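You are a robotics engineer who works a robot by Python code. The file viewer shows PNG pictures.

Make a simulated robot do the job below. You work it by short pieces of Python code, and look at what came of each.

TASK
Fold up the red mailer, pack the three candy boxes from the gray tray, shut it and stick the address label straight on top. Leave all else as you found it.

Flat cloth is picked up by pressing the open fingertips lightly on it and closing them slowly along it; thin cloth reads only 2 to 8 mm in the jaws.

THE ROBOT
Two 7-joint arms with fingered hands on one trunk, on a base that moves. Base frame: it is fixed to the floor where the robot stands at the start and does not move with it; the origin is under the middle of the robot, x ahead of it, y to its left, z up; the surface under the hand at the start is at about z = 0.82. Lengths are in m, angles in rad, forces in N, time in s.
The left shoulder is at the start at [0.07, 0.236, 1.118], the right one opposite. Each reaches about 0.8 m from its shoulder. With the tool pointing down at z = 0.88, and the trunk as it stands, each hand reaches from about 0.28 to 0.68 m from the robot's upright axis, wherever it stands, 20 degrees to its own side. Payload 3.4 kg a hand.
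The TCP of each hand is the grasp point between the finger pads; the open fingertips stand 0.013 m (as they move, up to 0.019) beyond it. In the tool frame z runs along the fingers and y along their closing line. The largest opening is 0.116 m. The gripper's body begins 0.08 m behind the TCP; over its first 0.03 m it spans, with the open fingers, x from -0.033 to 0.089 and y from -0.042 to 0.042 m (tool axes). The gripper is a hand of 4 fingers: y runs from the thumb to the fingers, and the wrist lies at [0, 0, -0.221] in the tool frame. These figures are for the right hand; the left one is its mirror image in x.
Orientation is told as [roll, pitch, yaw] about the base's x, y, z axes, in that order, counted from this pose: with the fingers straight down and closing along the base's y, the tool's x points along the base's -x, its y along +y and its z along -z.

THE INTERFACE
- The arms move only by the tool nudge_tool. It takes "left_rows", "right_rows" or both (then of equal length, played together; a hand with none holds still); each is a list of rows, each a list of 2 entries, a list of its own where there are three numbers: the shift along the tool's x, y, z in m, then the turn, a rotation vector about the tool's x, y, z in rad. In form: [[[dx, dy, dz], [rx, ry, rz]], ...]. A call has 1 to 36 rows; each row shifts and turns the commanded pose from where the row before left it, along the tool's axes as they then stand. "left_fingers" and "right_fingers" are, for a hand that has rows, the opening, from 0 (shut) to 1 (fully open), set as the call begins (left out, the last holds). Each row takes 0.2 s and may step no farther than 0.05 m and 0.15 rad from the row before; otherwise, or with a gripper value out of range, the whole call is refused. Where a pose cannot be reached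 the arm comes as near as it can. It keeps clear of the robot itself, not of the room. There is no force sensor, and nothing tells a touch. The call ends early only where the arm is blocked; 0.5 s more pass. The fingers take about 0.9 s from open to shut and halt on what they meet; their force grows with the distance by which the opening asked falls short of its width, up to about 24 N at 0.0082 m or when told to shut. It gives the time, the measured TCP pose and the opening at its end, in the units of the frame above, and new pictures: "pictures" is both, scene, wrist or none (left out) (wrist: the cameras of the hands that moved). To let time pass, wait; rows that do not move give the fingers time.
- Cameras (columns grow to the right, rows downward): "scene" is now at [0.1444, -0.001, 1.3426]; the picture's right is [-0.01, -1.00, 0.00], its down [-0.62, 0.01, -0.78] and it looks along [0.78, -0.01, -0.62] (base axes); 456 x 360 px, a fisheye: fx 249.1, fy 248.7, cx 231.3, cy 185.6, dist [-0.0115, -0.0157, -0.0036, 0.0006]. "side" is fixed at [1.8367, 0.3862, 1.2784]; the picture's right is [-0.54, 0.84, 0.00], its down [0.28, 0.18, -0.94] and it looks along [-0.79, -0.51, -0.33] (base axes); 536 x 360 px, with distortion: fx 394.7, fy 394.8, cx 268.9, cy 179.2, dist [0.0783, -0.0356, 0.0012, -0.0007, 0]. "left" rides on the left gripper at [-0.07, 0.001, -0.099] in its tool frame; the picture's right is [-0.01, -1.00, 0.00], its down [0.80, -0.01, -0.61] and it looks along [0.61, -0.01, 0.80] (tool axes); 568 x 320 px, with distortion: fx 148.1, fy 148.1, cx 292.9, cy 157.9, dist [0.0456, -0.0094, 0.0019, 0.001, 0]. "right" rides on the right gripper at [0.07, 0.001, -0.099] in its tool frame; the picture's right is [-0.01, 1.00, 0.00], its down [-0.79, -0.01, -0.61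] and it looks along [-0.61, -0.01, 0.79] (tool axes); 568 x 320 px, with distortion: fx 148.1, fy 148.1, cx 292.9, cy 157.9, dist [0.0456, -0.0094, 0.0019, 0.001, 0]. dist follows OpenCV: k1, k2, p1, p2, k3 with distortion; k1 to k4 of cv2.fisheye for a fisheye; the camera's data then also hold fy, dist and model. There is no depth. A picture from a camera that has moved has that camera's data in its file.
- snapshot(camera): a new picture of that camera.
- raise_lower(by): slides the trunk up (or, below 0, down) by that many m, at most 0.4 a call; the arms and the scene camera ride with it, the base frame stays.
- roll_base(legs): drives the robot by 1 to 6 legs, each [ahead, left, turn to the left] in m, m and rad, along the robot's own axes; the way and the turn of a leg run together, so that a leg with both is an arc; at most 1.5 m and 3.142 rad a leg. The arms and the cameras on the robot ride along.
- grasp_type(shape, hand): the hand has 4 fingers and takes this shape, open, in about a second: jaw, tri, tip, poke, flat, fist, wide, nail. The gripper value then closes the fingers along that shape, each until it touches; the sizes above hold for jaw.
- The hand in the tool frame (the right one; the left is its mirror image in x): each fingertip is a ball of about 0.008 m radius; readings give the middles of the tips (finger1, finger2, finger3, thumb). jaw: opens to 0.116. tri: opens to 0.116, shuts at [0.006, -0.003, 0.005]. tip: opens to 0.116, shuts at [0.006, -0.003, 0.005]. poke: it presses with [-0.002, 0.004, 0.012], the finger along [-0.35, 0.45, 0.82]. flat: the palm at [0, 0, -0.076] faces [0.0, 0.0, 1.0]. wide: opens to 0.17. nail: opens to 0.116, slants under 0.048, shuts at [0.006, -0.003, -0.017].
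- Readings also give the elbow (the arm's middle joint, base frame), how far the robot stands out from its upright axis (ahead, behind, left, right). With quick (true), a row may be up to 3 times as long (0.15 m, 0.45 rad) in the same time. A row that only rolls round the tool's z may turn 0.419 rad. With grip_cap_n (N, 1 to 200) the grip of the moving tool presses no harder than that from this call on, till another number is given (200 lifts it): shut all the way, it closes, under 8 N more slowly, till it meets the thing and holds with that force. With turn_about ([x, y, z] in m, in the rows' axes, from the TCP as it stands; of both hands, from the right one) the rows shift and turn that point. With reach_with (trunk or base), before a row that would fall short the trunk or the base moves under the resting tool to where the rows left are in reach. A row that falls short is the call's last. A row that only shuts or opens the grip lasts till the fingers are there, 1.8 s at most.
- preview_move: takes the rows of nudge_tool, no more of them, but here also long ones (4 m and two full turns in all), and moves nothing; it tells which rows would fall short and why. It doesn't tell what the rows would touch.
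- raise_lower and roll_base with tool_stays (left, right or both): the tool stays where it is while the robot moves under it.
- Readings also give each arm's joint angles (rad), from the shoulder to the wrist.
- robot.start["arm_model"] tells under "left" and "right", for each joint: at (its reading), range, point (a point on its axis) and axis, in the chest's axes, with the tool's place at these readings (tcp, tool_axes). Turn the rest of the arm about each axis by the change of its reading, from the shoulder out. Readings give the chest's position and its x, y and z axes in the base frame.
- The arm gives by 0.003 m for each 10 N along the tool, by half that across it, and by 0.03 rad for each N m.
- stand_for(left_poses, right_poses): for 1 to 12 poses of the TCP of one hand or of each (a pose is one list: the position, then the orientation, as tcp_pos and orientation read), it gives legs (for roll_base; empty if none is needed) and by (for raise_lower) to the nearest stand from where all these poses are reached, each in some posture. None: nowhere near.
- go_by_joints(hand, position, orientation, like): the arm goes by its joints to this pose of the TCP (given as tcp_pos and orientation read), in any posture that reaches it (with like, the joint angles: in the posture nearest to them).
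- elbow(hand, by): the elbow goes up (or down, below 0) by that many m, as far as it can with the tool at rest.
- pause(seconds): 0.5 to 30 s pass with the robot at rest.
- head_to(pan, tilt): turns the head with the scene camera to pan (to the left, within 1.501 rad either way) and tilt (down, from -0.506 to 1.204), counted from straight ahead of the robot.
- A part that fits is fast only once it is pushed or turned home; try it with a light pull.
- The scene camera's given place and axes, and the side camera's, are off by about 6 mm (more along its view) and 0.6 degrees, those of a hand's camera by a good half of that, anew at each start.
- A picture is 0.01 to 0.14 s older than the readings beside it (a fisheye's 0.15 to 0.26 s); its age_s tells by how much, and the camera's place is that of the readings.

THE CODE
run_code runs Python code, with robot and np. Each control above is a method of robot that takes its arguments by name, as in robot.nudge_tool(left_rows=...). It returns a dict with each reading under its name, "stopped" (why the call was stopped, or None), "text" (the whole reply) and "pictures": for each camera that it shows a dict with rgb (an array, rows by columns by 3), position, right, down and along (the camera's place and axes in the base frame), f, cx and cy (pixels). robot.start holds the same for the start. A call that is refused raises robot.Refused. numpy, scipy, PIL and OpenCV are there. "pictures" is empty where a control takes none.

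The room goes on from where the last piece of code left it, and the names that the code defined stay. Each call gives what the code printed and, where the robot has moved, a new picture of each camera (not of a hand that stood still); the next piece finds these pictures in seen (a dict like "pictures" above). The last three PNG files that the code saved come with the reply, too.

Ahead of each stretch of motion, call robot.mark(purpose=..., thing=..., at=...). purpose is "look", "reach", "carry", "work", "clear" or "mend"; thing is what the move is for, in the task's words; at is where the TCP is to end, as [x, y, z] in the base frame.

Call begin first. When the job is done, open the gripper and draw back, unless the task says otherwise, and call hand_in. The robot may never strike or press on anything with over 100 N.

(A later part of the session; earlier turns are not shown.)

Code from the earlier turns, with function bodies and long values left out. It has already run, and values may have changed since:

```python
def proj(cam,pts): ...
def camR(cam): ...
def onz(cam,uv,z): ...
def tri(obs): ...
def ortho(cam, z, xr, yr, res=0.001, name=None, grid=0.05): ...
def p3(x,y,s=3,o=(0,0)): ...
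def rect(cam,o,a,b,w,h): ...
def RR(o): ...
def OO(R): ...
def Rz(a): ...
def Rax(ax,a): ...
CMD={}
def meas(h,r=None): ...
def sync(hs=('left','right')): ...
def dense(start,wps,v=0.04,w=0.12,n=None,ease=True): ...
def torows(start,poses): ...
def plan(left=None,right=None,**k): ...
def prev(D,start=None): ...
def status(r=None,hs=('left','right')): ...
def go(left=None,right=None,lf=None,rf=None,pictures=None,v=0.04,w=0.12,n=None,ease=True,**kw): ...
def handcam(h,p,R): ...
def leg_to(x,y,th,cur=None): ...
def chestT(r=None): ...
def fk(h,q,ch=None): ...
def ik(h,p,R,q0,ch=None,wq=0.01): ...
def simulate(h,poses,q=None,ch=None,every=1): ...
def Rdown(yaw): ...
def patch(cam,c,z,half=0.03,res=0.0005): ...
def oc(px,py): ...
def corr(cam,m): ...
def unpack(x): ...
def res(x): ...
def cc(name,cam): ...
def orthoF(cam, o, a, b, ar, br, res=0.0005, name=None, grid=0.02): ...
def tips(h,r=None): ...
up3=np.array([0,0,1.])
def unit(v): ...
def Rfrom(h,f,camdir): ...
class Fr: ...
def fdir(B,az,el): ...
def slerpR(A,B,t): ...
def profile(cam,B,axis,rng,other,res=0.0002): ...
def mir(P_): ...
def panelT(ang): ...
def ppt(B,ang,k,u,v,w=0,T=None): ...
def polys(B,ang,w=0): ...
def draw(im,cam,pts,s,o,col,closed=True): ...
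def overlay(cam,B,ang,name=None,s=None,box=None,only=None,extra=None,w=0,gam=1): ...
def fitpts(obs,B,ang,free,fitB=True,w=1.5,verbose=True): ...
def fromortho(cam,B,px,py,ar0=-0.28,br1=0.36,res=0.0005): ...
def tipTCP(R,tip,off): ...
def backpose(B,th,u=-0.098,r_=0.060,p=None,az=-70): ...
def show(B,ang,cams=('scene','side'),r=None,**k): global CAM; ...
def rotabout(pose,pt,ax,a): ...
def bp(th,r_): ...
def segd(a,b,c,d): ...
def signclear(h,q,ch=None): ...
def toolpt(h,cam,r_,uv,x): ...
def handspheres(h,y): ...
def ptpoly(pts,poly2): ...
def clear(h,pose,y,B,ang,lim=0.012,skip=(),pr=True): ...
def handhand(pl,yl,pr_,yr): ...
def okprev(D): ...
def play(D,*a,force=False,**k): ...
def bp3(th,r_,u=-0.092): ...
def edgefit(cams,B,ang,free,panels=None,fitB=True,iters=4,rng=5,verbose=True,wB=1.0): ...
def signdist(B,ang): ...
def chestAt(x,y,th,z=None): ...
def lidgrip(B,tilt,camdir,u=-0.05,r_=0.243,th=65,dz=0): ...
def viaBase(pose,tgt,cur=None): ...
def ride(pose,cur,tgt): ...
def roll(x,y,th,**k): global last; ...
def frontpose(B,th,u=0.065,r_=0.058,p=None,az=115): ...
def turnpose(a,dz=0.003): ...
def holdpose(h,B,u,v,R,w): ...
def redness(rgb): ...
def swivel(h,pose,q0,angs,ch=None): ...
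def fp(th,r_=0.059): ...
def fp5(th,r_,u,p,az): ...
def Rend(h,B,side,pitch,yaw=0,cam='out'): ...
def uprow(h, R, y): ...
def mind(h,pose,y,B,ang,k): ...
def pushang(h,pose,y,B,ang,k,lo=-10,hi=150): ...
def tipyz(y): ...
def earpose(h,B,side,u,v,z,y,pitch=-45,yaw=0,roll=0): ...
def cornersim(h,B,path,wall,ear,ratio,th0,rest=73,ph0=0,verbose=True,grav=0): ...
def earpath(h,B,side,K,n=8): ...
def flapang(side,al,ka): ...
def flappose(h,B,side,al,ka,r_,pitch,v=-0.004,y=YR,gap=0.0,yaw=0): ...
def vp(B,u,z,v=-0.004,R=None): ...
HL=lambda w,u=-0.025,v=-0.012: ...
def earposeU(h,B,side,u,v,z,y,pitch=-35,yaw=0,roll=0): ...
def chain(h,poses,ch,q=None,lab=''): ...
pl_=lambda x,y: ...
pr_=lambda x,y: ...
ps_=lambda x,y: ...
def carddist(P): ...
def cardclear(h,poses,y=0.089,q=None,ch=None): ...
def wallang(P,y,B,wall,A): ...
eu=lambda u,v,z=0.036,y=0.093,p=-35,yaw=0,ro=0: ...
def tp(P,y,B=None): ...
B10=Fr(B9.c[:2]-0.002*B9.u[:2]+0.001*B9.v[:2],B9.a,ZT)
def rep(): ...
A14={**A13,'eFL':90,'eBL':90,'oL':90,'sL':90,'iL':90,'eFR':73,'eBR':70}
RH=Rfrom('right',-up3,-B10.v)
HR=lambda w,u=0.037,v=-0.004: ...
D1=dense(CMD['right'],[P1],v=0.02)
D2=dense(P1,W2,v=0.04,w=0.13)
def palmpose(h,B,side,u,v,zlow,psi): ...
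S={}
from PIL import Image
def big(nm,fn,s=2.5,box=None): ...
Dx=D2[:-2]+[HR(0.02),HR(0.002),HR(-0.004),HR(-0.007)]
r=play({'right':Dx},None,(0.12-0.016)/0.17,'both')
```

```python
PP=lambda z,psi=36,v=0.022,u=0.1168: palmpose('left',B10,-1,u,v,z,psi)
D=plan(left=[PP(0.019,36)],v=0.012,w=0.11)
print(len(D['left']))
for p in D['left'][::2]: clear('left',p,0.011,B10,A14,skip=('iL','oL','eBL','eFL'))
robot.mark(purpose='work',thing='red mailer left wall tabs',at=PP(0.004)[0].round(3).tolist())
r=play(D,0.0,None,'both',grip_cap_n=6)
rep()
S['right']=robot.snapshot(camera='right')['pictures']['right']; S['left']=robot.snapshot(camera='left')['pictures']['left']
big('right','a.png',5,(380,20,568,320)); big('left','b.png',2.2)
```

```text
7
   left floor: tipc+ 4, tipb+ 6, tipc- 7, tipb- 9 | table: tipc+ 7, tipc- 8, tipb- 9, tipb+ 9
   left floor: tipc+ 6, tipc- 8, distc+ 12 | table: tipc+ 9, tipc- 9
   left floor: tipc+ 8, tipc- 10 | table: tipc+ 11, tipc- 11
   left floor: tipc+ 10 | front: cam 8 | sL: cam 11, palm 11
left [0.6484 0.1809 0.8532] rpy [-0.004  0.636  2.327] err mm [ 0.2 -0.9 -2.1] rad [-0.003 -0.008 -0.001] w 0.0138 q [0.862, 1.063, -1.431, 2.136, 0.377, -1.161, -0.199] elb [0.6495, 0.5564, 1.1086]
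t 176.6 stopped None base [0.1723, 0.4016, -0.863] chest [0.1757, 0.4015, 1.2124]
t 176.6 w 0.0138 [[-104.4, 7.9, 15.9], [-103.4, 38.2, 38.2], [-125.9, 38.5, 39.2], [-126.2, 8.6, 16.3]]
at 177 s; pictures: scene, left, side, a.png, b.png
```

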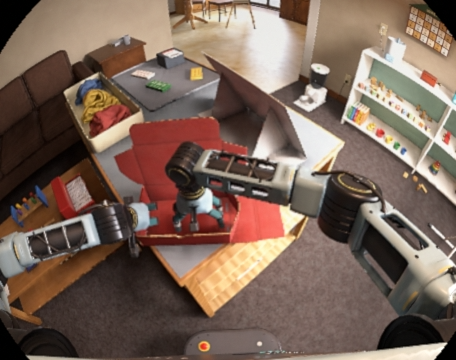

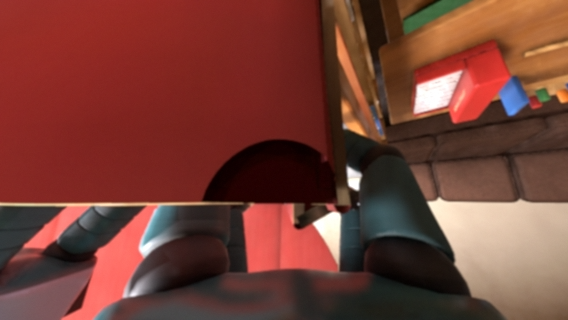

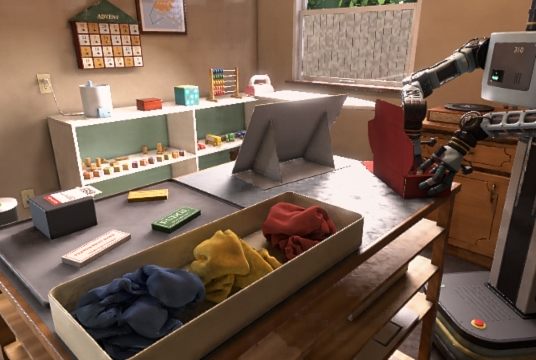

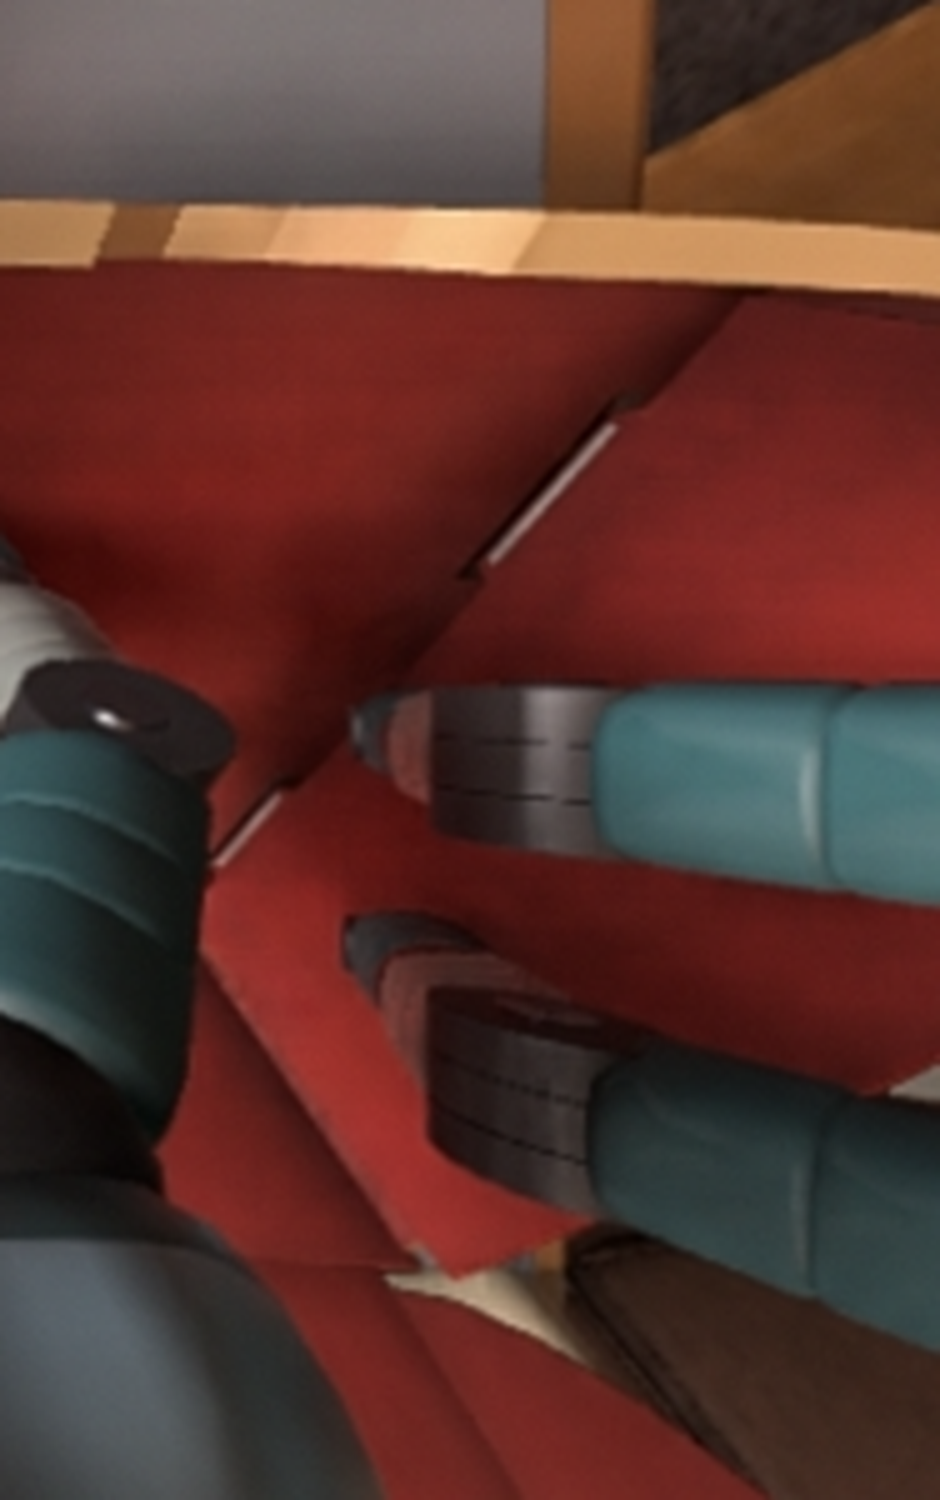

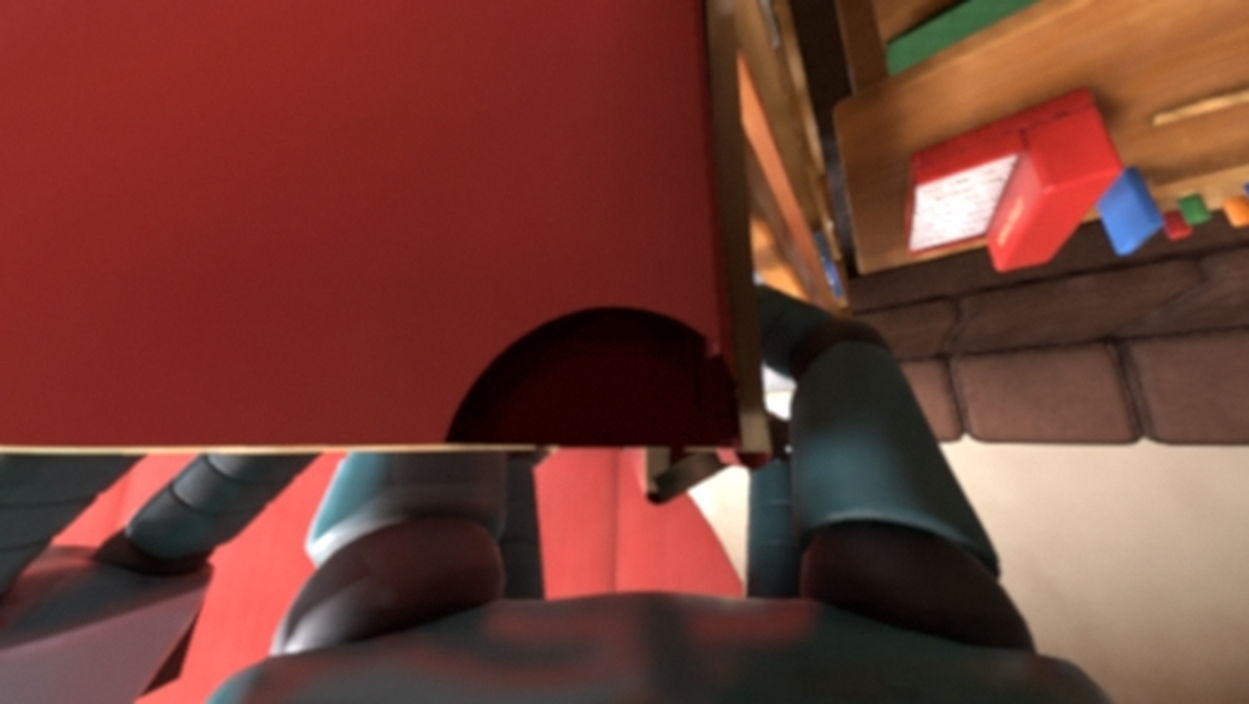

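```python
S['scene']=robot.snapshot(camera='scene')['pictures']['scene']; S['side']=robot.snapshot(camera='side')['pictures']['side']
big('scene','a.png',6,(100,110,300,270)); big('right','b.png',2.4); big('side','c.png',7,(360,90,480,215))
cR=cc('right',S['right'])
for q in [(-112.5,-53,1.5),(-112.5,-23,1.5),(-112.5,23,1.5),(112.5,-53,1.5),(112.5,-23,1.5)]:
    print(q,proj(cR,ppt(B10,A14,'floor',*q)))
```

```text
(-112.5, -53, 1.5) [516.6419555   76.30790975]
(-112.5, -23, 1.5) [482.01687007 119.4495121 ]
(-112.5, 23, 1.5) [445.34385632 164.39052628]
(112.5, -53, 1.5) [179.85333111  84.22574728]
(112.5, -23, 1.5) [198.24502372 124.56890038]
at 177 s; pictures: a.png, b.png, c.png
```

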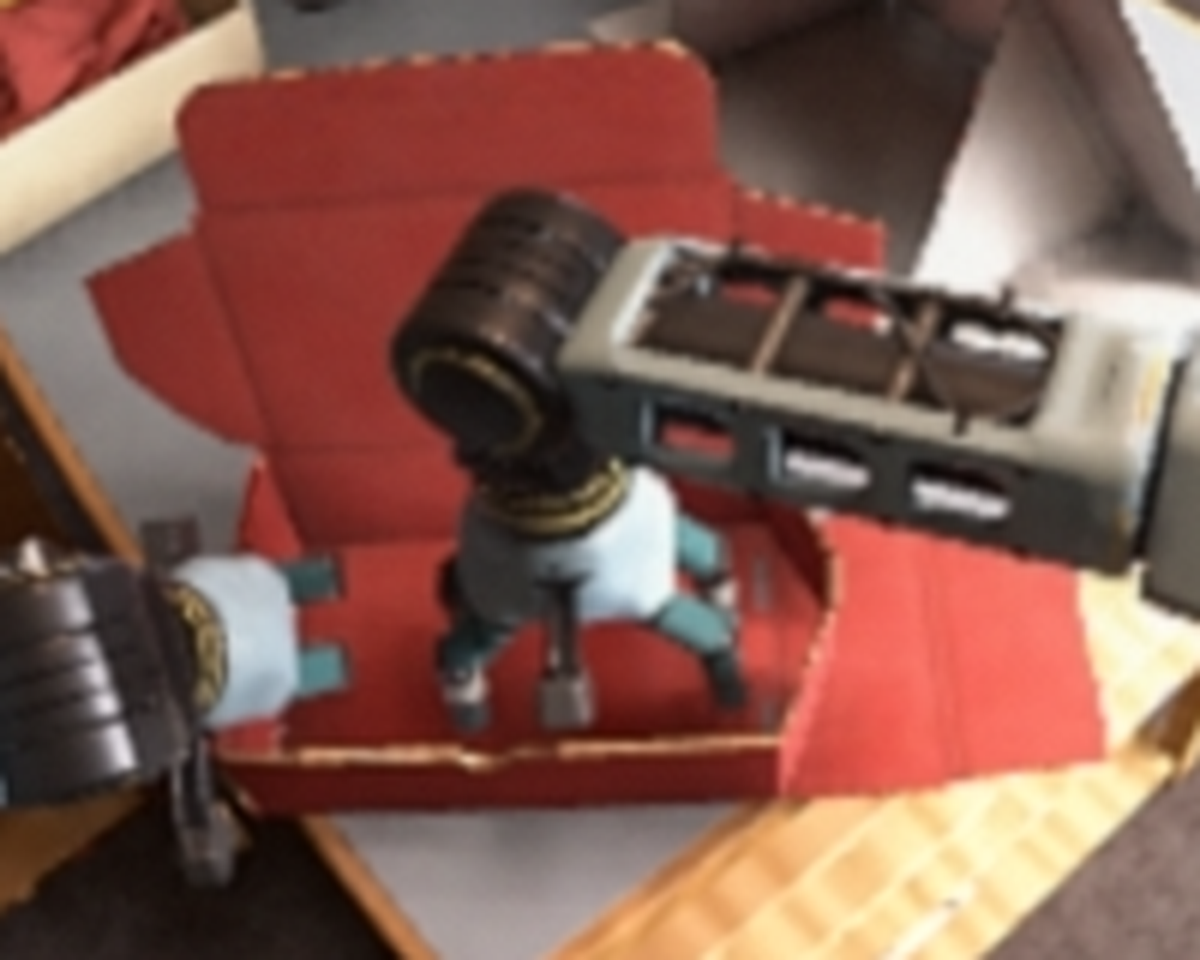

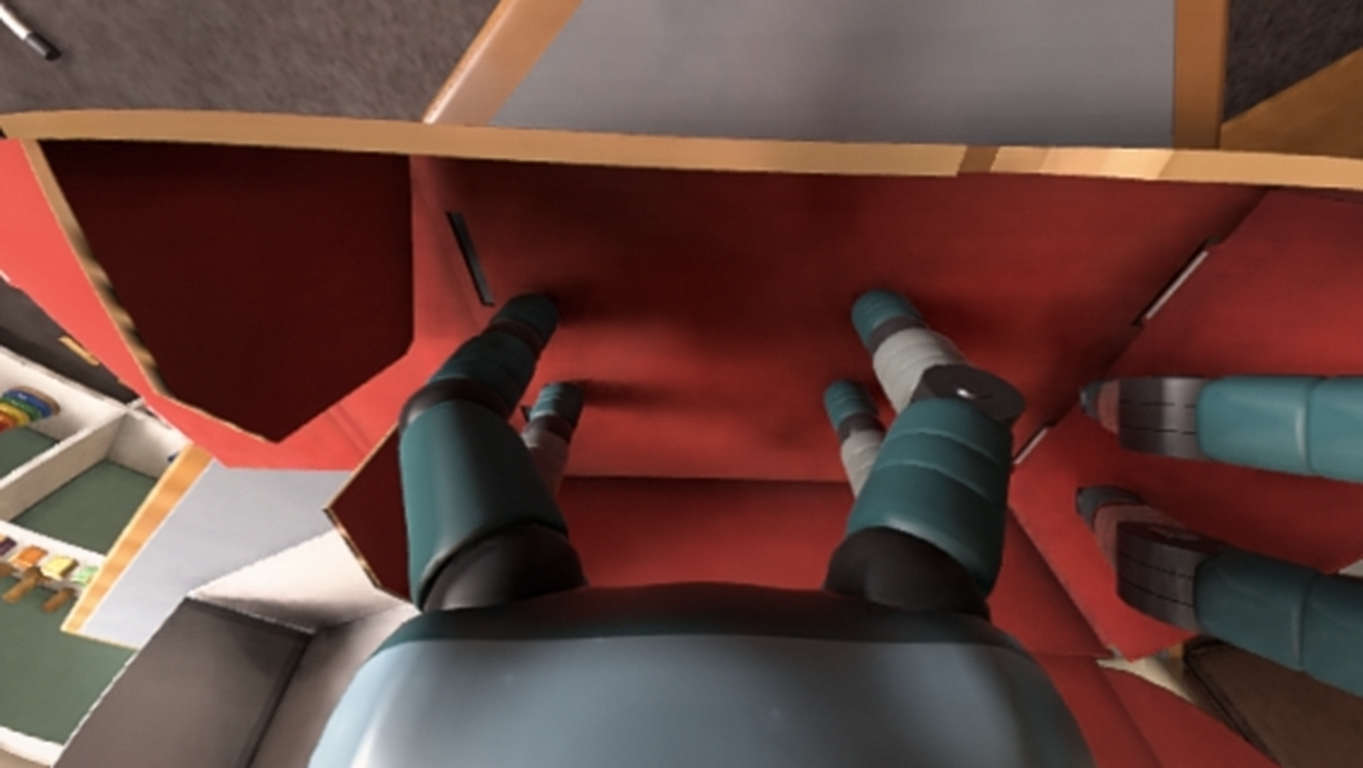

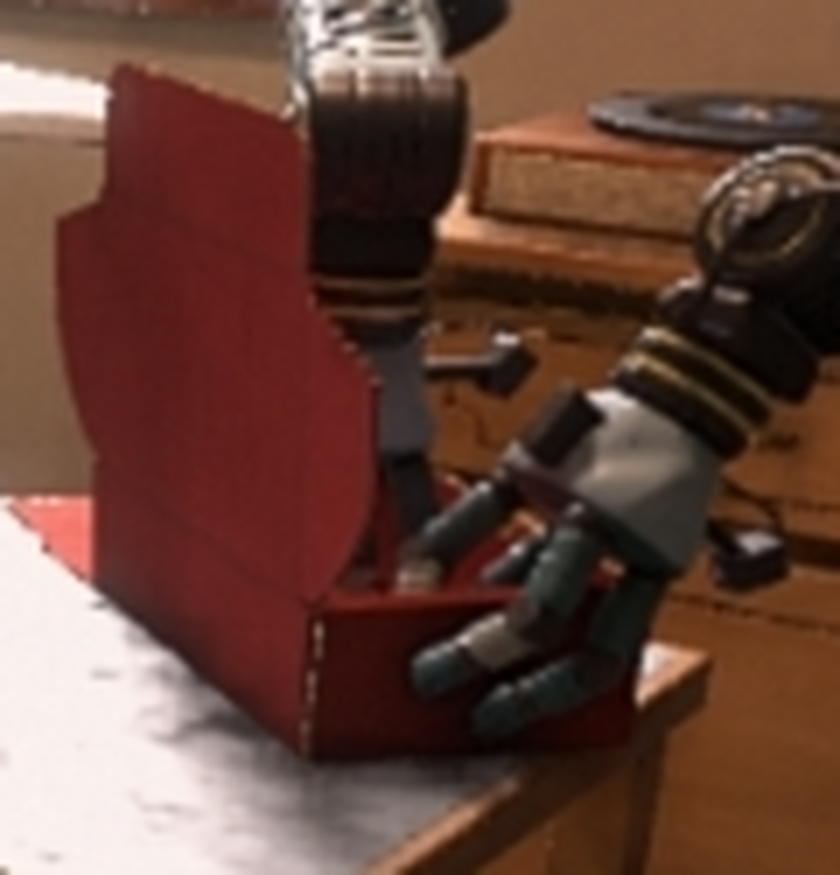

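```python
obs=[(cR,'floor',(112.5,-53,1.5),(188.3,88.3)),(cR,'floor',(112.5,-23,1.5),(203,126.7)),(cR,'floor',(-110.8,-53,1.5),(502.4,100.4)),(cR,'floor',(-110.8,-23,1.5),(472.4,135.2))]
B11,_=fitpts(obs,B10,A14,[])
print((B11.inv(np.array(tips('left')))*1000).round(1)); print((B11.inv(np.array(tips('right')))*1000).round(1))
p,R=meas('left')
print('palm corner',B11.inv(p+R@np.array([0.033,0,-0.076]))*1000, B11.inv(p+R@np.array([-0.033,0,-0.076]))*1000)
clear('left',(p,R),0.011,B11,A14,lim=0.02)
show(B11,A14,('scene','right','left'),r={'pictures':S})
```

```text
c [0.5564 0.1118 0.8235] a -139.66 {} res [[0.6, -0.5], [0.6, 0.3], [0.6, -1.4], [-2.0, 0.7]]
[[-102.2   -6.2   15.9]
 [-102.9   24.2   38.2]
 [-125.3   23.2   39.2]
 [-124.    -6.6   16.3]]
[[-17.5 -28.9   5.3]
 [-17.8   9.7   6.1]
 [ 93.2  14.4   5.4]
 [ 96.1 -22.6   5.4]]
palm corner [-113.58981994  -11.71496734  110.44126328] [-110.81844465  -64.73814636   71.23843219]
   left floor: tipc+ 8, tipc- 9, distc+ 12, distc- 15 | front: proxc+ 10, palm 10, proxc- 20 | eBL: tipb+ 1, tipb- 2, tipc- 5, distb- 6 | eFL: tipc- 0, tipc+ 3, distc- 4, distc+ 7 | oL: tipc- -3, tipb- -2, distc- 0, distb- 2 | sL: palm 9, proxc- 13, distb- 14, distb+ 15 | iL: tipb+ -2, tipc+ -1, distb+ 2, tipc- 4 | table: tipc+ 11, tipc- 11, distc+ 15, distc- 16
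a.png box (95, 106, 299, 259) s 6.536
b.png box (3, 31, 568, 320) s 2.655
c.png box (0, 0, 361, 320) s 3.125
at 177 s; pictures: a.png, b.png, c.png
```

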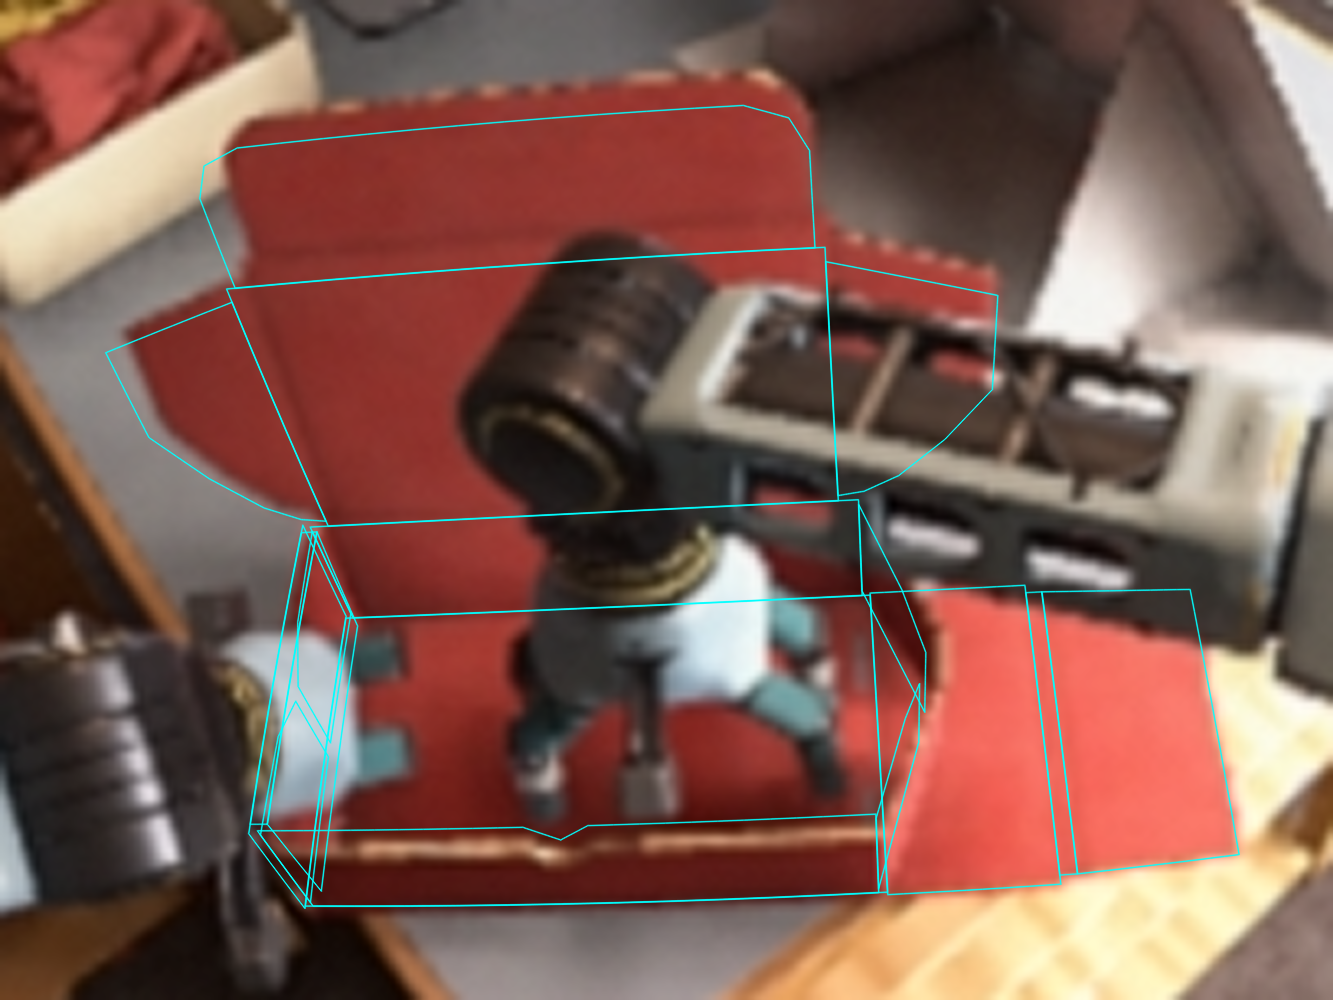

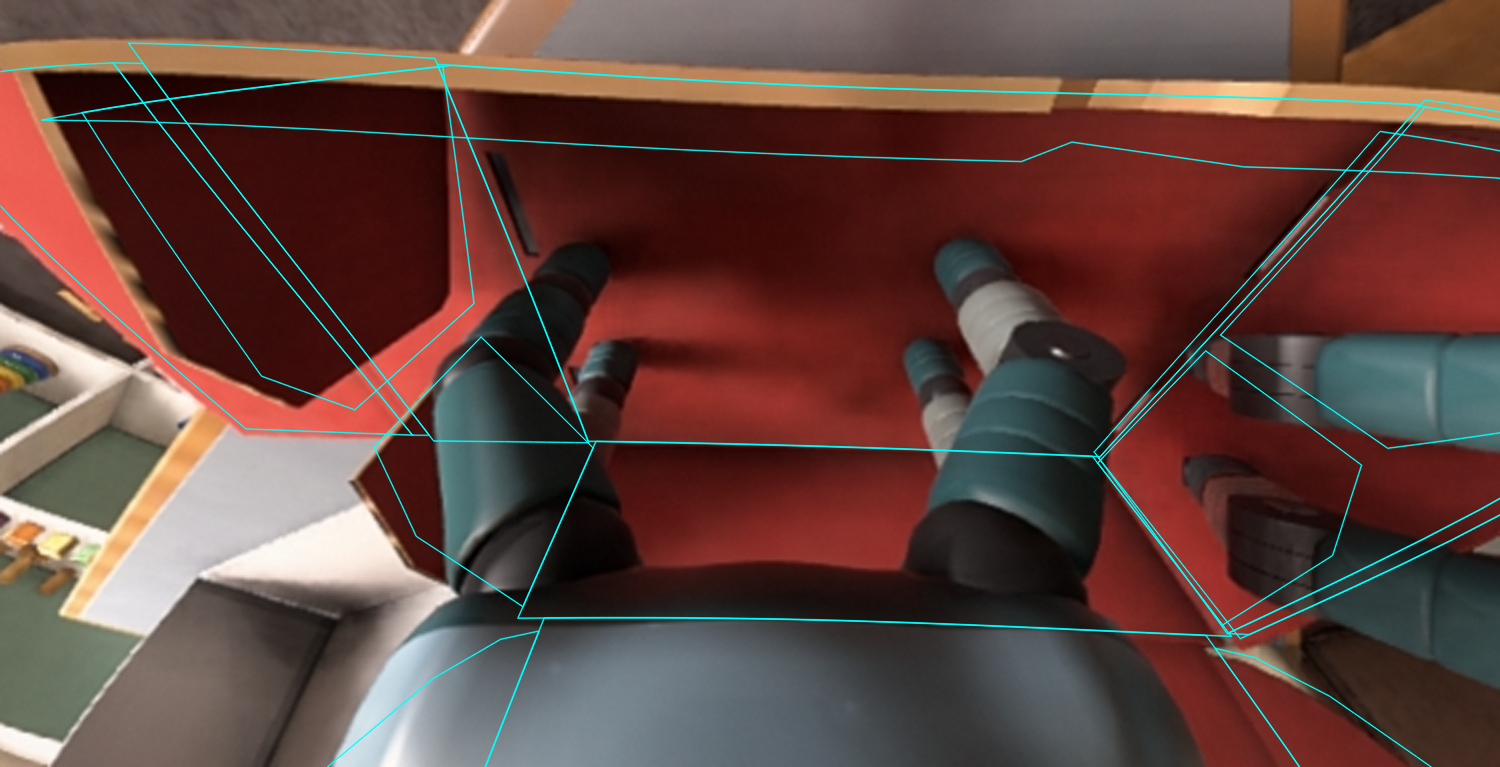

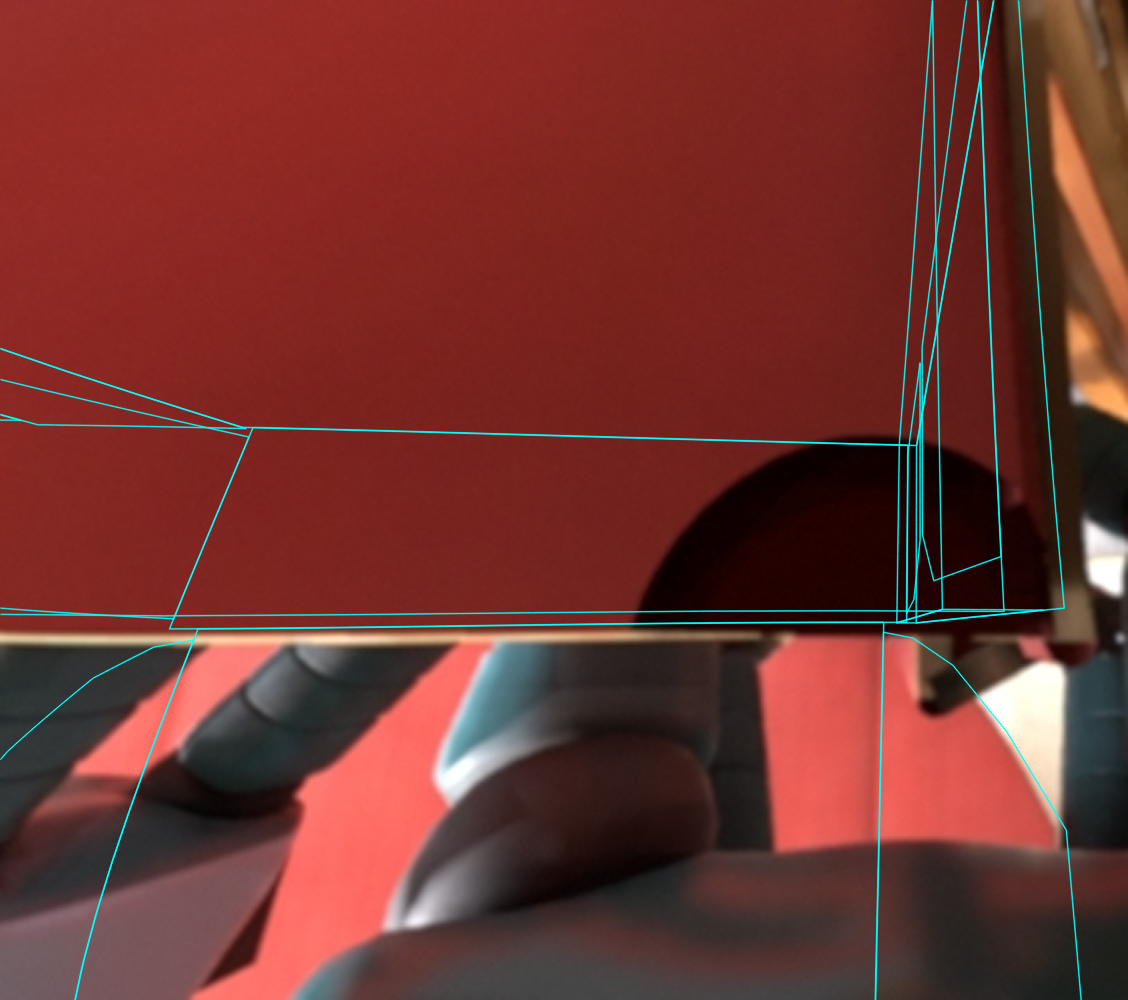

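```python
PP=lambda z,psi=36,v=0.028,u=0.1163: palmpose('left',B11,-1,u,v,z,psi)
pr=(CMD['right'][0]-up3*0.004,CMD['right'][1])
robot.mark(purpose='work',thing='red mailer left wall tabs',at=PP(0.006)[0].round(3).tolist())
D={'left':dense(CMD['left'],[PP(0.021)],v=0.007,n=5),'right':[pr]*5}
D['left']=[CMD['left']]+D['left']; D['right']=[pr]*6
r=play(D,0.0,None,None,grip_cap_n=3)
rep(); print((B11.inv(np.array(tips('left')))*1000).round(1))
S['right']=robot.snapshot(camera='right')['pictures']['right']; S['left']=robot.snapshot(camera='left')['pictures']['left']
big('right','a.png',2.4); big('left','b.png',2.2)
```

```text
left [0.6613 0.1664 0.858 ] rpy [0.    0.639 2.274] err mm [-1.1 -0.2  0.7] rad [-0.008 -0.007 -0.001] w 0.0126 q [0.892, 1.054, -1.417, 2.073, 0.438, -1.087, -0.297] elb [0.6528, 0.547, 1.1119]
right [0.523  0.0926 0.8347] rpy [ 0.003 -0.009 -0.819] err mm [ 3.4 -1.3  9.2] rad [-0.004 -0.008 -0.007] w 0.1024 q [1.126, -0.019, -1.48, 1.148, 1.119, -1.47, -0.452] elb [0.2259, 0.0286, 1.0921]
t 178.2 stopped None base [0.1723, 0.4016, -0.863] chest [0.1746, 0.4034, 1.2127]
t 178.2 w 0.0126 [[-102.1, 27.2, 20.8], [-100.9, 57.5, 43.5], [-124.8, 59.3, 42.7], [-125.7, 28.3, 20.9]]
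[[-101.    13.3   20.8]
 [-101.5   43.6   43.5]
 [-125.4   44.    42.7]
 [-124.6   13.    20.9]]
at 178 s; pictures: scene, left, side, a.png, b.png
```

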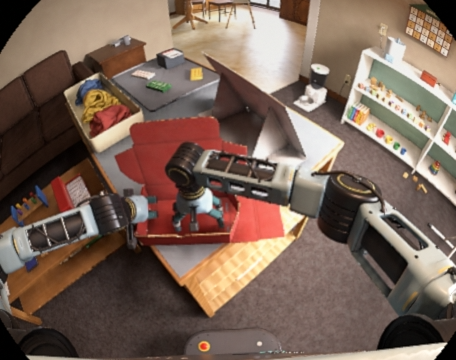

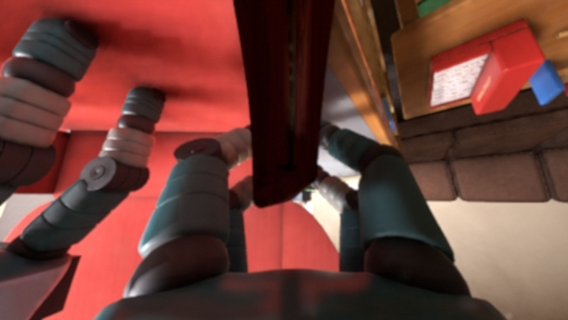

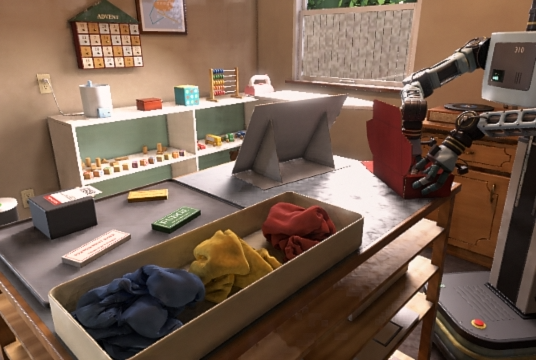

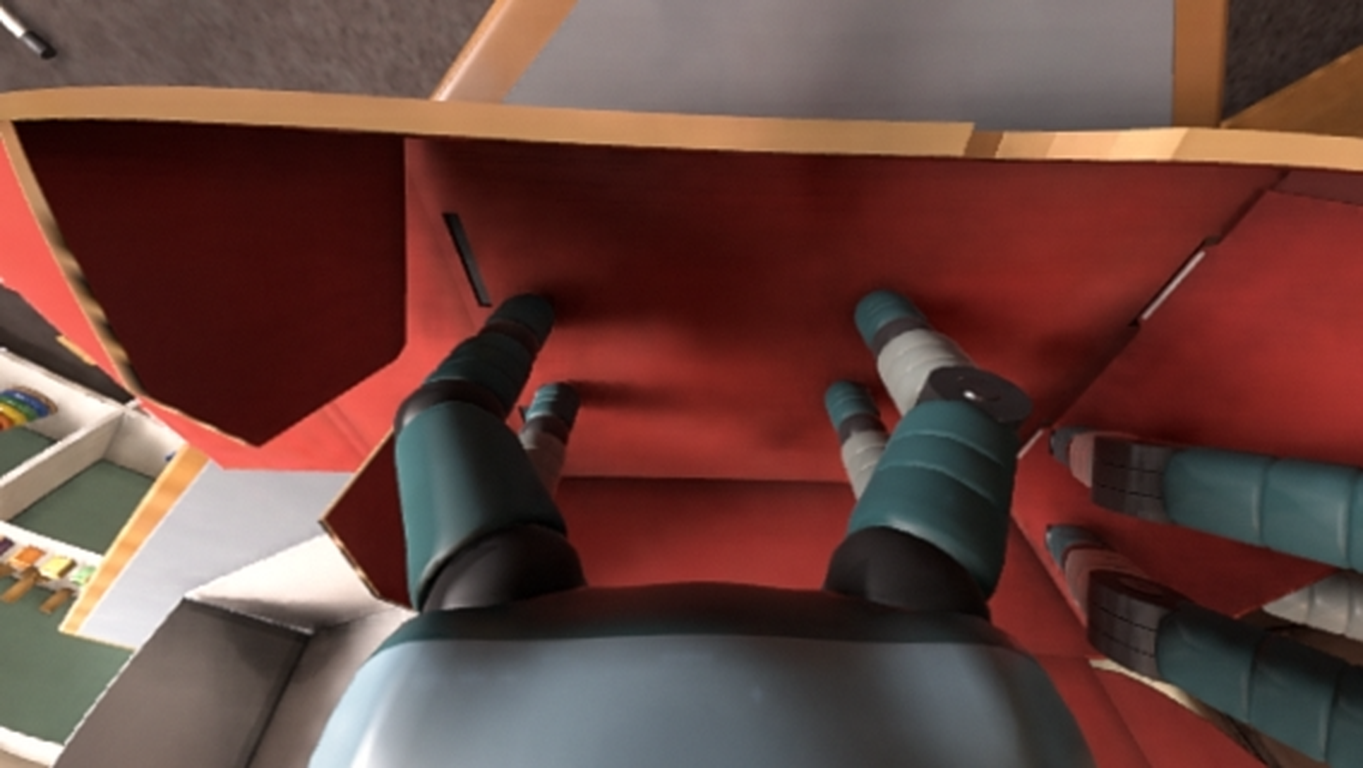

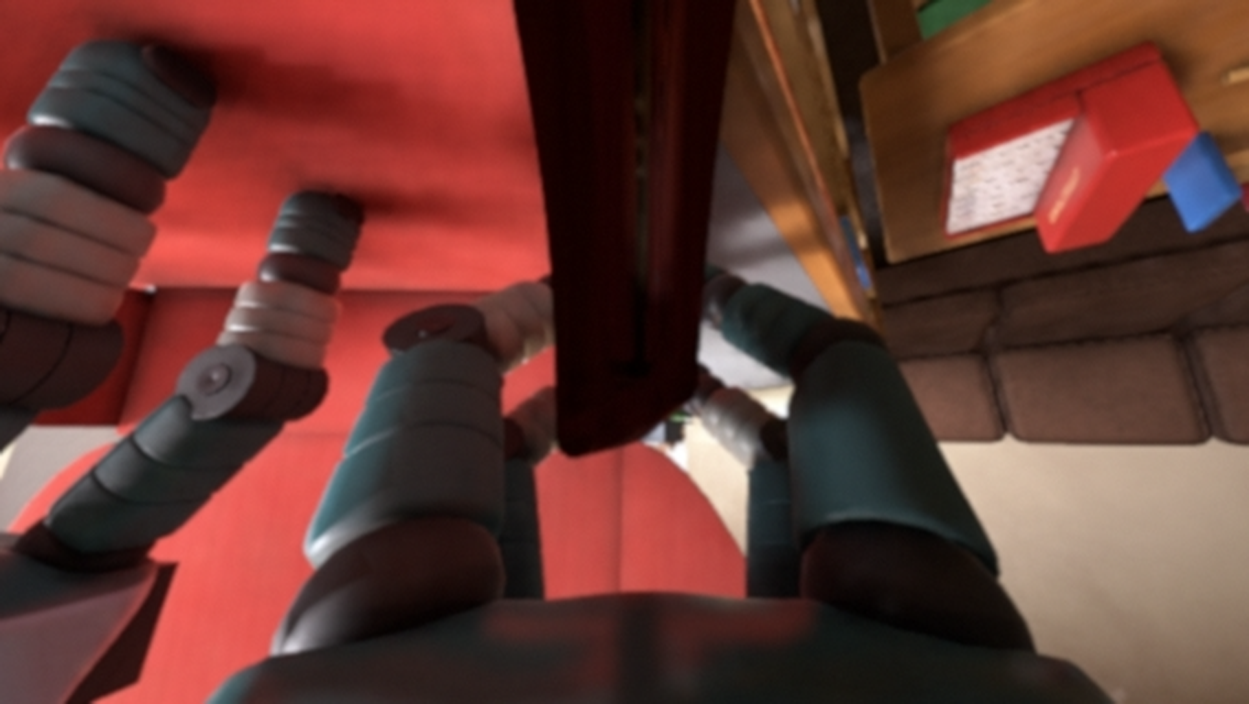

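```python
D={'left':[CMD['left']]+dense(CMD['left'],[PP(0.006)],v=0.004,n=4)}
r=play(D,0.0,None,None,grip_cap_n=7)
print((B11.inv(np.array(tips('left')))*1000).round(1))
print([l for l in r['text'].split('\n') if not l.startswith(('left_','right_'))])
S['right']=robot.snapshot(camera='right')['pictures']['right']; S['left']=robot.snapshot(camera='left')['pictures']['left']
big('right','a.png',5,(380,20,568,320)); big('left','b.png',2.2)
```

```text
left [0.6631 0.1646 0.8524] rpy [-1.000e-03  6.460e-01  2.274e+00] err mm [ 0.7 -2.  10.1] rad [-0.013 -0.012 -0.   ] w 0.0119 q [0.876, 1.047, -1.421, 2.056, 0.415, -1.072, -0.288] elb [0.6514, 0.5493, 1.1083]
t 179.8 stopped None base [0.1723, 0.4016, -0.863] chest [0.1732, 0.4026, 1.2122]
[[-104.3   15.8   15.7]
 [-103.9   45.9   38.4]
 [-124.4   45.3   38. ]
 [-124.9   15.9   16.1]]
['time_s: 179.8', "left joints allow a turn about the tool's z of: [3.316, -4.538]", 'trunk travel left (down, up): [-0.714, 0.226]', 'robot x, y, heading: [0.1723, 0.4016, -0.863]', 'stands out: [0.527, 0.263, 0.525, 0.29]', 'chest position: [0.1732, 0.4026, 1.2122]', 'chest axes: [[0.6467, -0.7628, 0.001], [0.7628, 0.6467, -0.0001], [-0.0006, 0.0008, 1.0]]', 'head pan, tilt: [-0.051, 0.918]']
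at 180 s; pictures: scene, left, side, a.png, b.png
```

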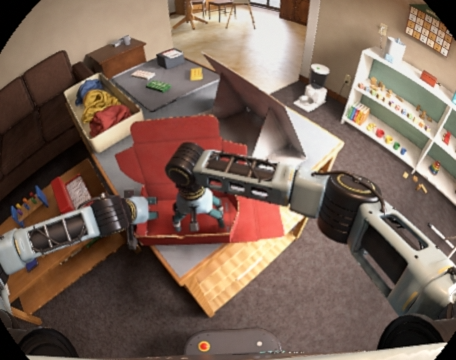

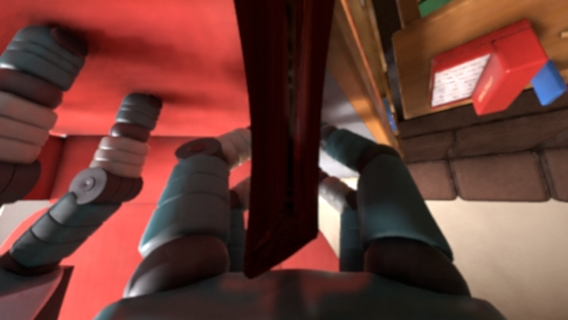

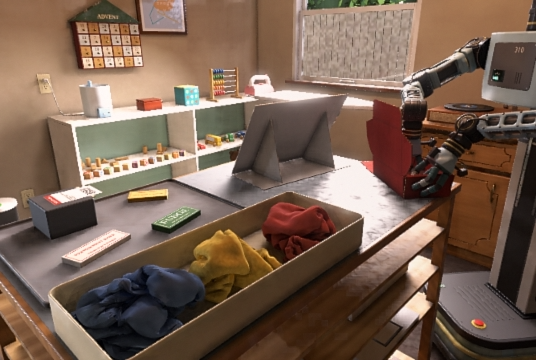

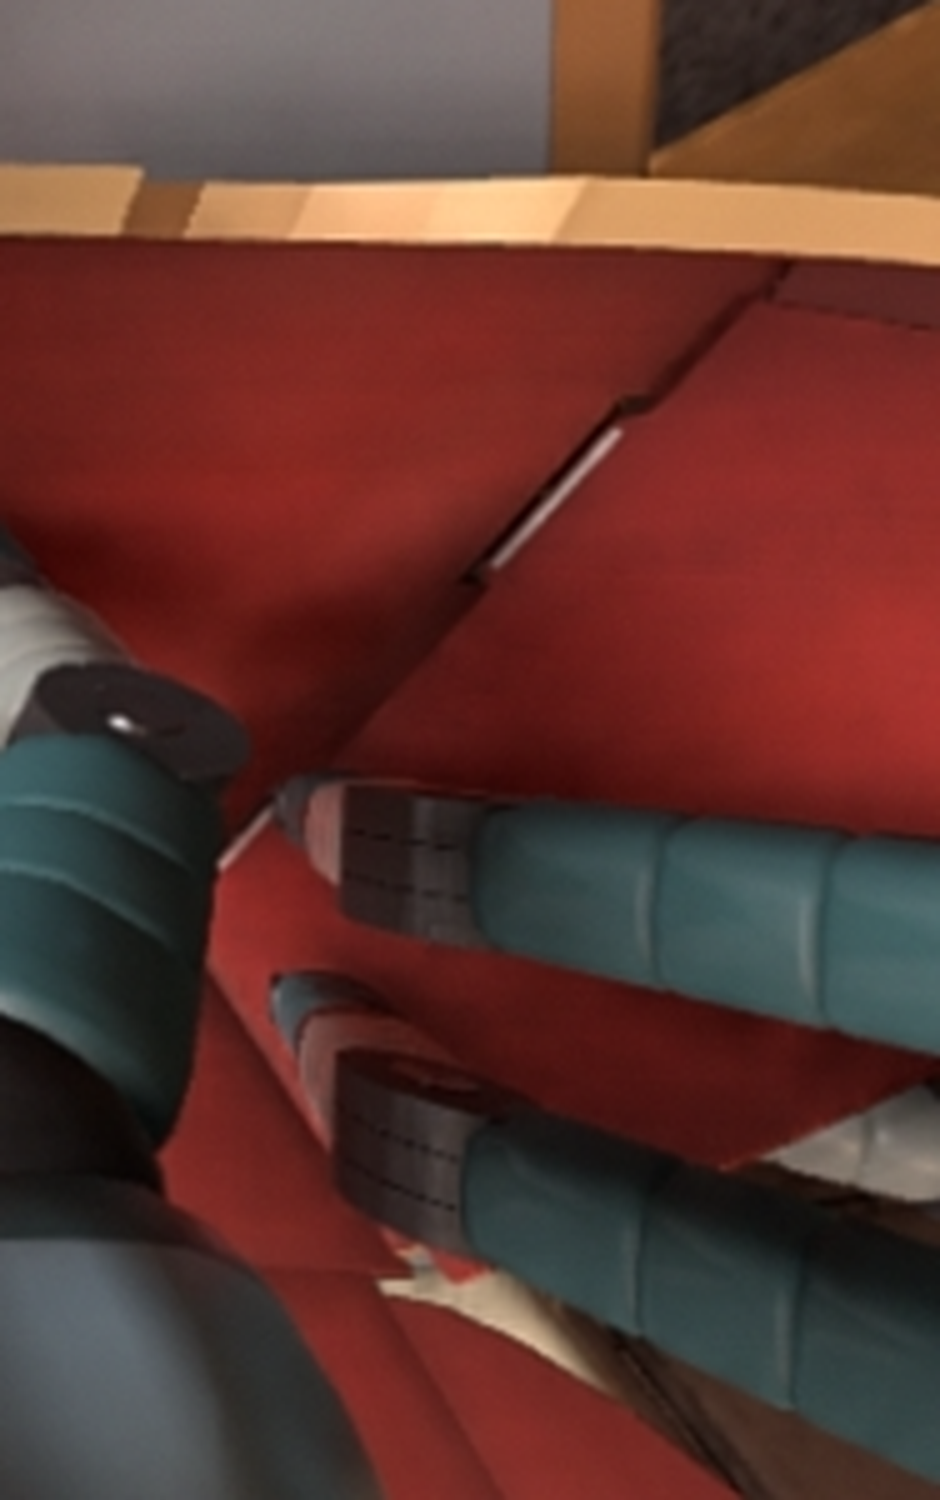

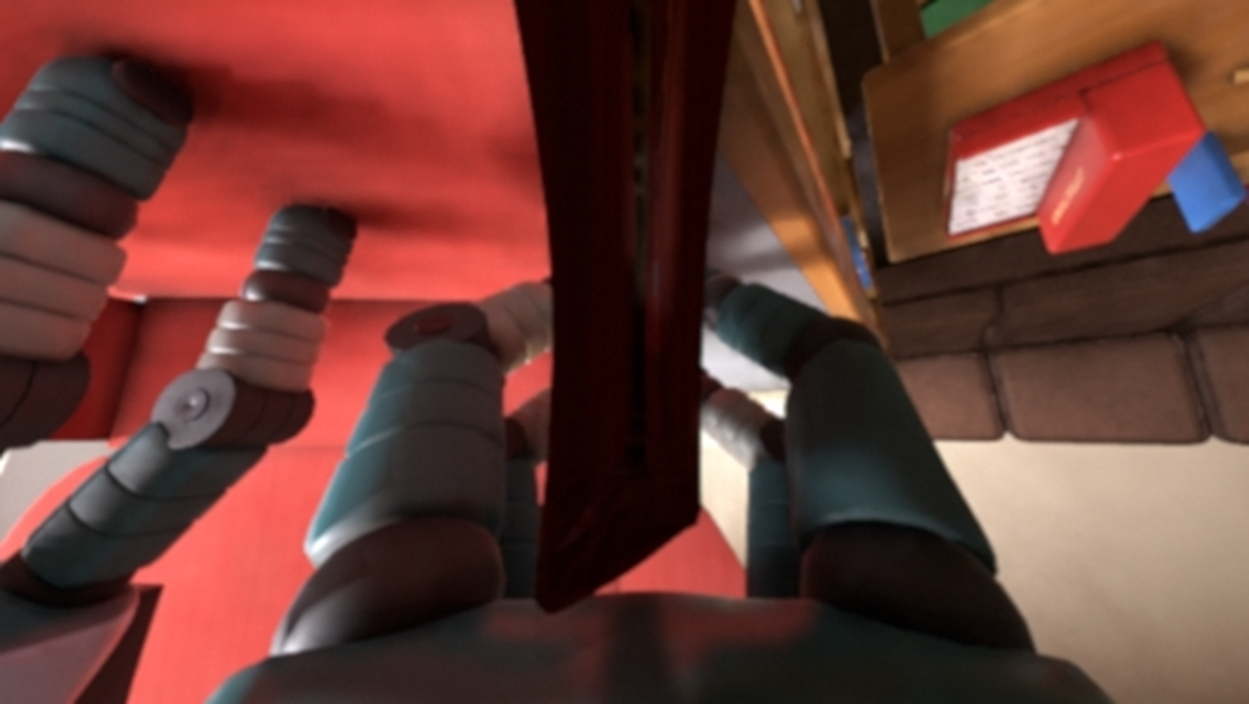

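```python
import cv2
from scipy.ndimage import map_coordinates
def avg(nm,n=1):
    c=robot.snapshot(camera=nm)['pictures'][nm]; return c
def planeview(c,B,u0,u1,v0,v1,z=0.0,s=16):
    us=np.arange(u0,u1,1/s); vs=np.arange(v1,v0,-1/s); U,V=np.meshgrid(us,vs)
    P=B.c+np.outer(U.ravel()/1000,B.u)+np.outer(V.ravel()/1000,B.v)+up3*z
    px=proj(c,P); img=c['rgb'].astype(float)
    out=np.stack([map_coordinates(img[...,k],[px[:,1],px[:,0]],order=3,mode='nearest') for k in range(3)],-1).reshape(U.shape+(3,))
    return out,us,vs
cR=cc('right',S['right'])
a,us,vs=planeview(cR,B11,-128,-100,-62,-14); b,us2,_=planeview(cR,B11,100,128,-62,-14)
im=np.clip(np.concatenate([a,b],1)*1.7,0,255).astype('uint8')
for k in range(0,57,2): im[-12:,min(k*16,im.shape[1]-1)]=255
Image.fromarray(im).save('a.png')
print(np.c_[us[::8],a[250:500].mean(0)[::8]].round(1)[10:45])
print(np.c_[us2[::8],b[250:500].mean(0)[::8]].round(1)[12:40])
L=S['left']['rgb'][:, 220:350].astype(float)
Image.fromarray(np.clip(L*3.5,0,255).astype('uint8')).resize((130*4,320*4),Image.LANCZOS).save('b.png')
```

```text
[[-123.   125.8   40.    36.4]
 [-122.5  124.7   39.7   36.1]
 [-122.   123.6   39.4   35.8]
 [-121.5  122.3   39.1   35.5]
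 [-121.   121.    38.8   35.3]
 [-120.5  119.8   38.5   35.2]
 [-120.   118.5   38.2   35. ]
 [-119.5  117.    37.8   34.8]
 [-119.   115.8   37.7   34.8]
 [-118.5  114.7   37.6   34.8]
 [-118.   113.3   37.2   34.5]
 [-117.5  111.5   36.8   34.1]
 [-117.   109.1   36.4   33.6]
 [-116.5  105.1   35.4   32.4]
 [-116.    99.5   34.3   30.9]
 [-115.5   97.    37.9   34.1]
 [-115.   106.3   54.6   50.5]
 [-114.5  129.8   85.8   81.3]
 [-114.   155.   117.9  113.2]
 [-113.5  162.7  130.8  126.1]
 [-113.   145.1  116.2  111.7]
 [-112.5  111.5   83.8   79.7]
 [-112.    76.2   48.8   45.1]
 [-111.5   48.3   20.5   17.5]
 [-111.    34.     4.5    2.4]
 [-110.5   36.9    3.5    1.1]
 [-110.    52.9   13.8   10.4]
 [-109.5   71.7   26.4   22.5]
 [-109.    84.9   33.5   29.5]
 [-108.5   90.8   34.5   30.2]
 [-108.    93.2   33.4   28.7]
 [-107.5   95.    32.8   27.8]
 [-107.    96.9   32.9   27.8]
 [-106.5   98.7   33.3   28.3]
 [-106.   100.6   33.8   29. ]]
[[106.  104.2  36.3  30.7]
 [106.5 106.1  37.3  31.7]
 [107.  107.7  38.   32.3]
 [107.5 108.8  38.6  32.7]
 [108.  109.6  39.   33.2]
 [108.5 110.1  39.3  33.4]
 [109.  110.3  39.4  33.5]
 [109.5 110.   40.1  34.2]
 [110.  108.5  41.6  36. ]
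 [110.5 104.5  43.6  38.4]
 [111.   95.6  44.2  39.6]
 [111.5  81.2  41.7  38.1]
 [112.   66.4  39.   36.5]
 [112.5  56.2  39.   37.3]
 [113.   51.   40.5  39.5]
 [113.5  48.6  41.1  40.3]
 [114.   44.3  36.5  35.6]
 [114.5  34.1  22.7  21.5]
 [115.   26.6   7.5   6. ]
 [115.5  38.3   7.5   5.1]
 [116.   71.9  26.7  23. ]
 [116.5 108.3  49.3  44.6]
 [117.  127.1  57.5  52.2]
 [117.5 131.3  55.1  49.5]
 [118.  132.2  53.   47.1]
 [118.5 132.6  52.5  46.6]
 [119.  133.   53.1  47.2]
 [119.5 133.   53.7  47.8]]
at 180 s; pictures: a.png, b.png
```

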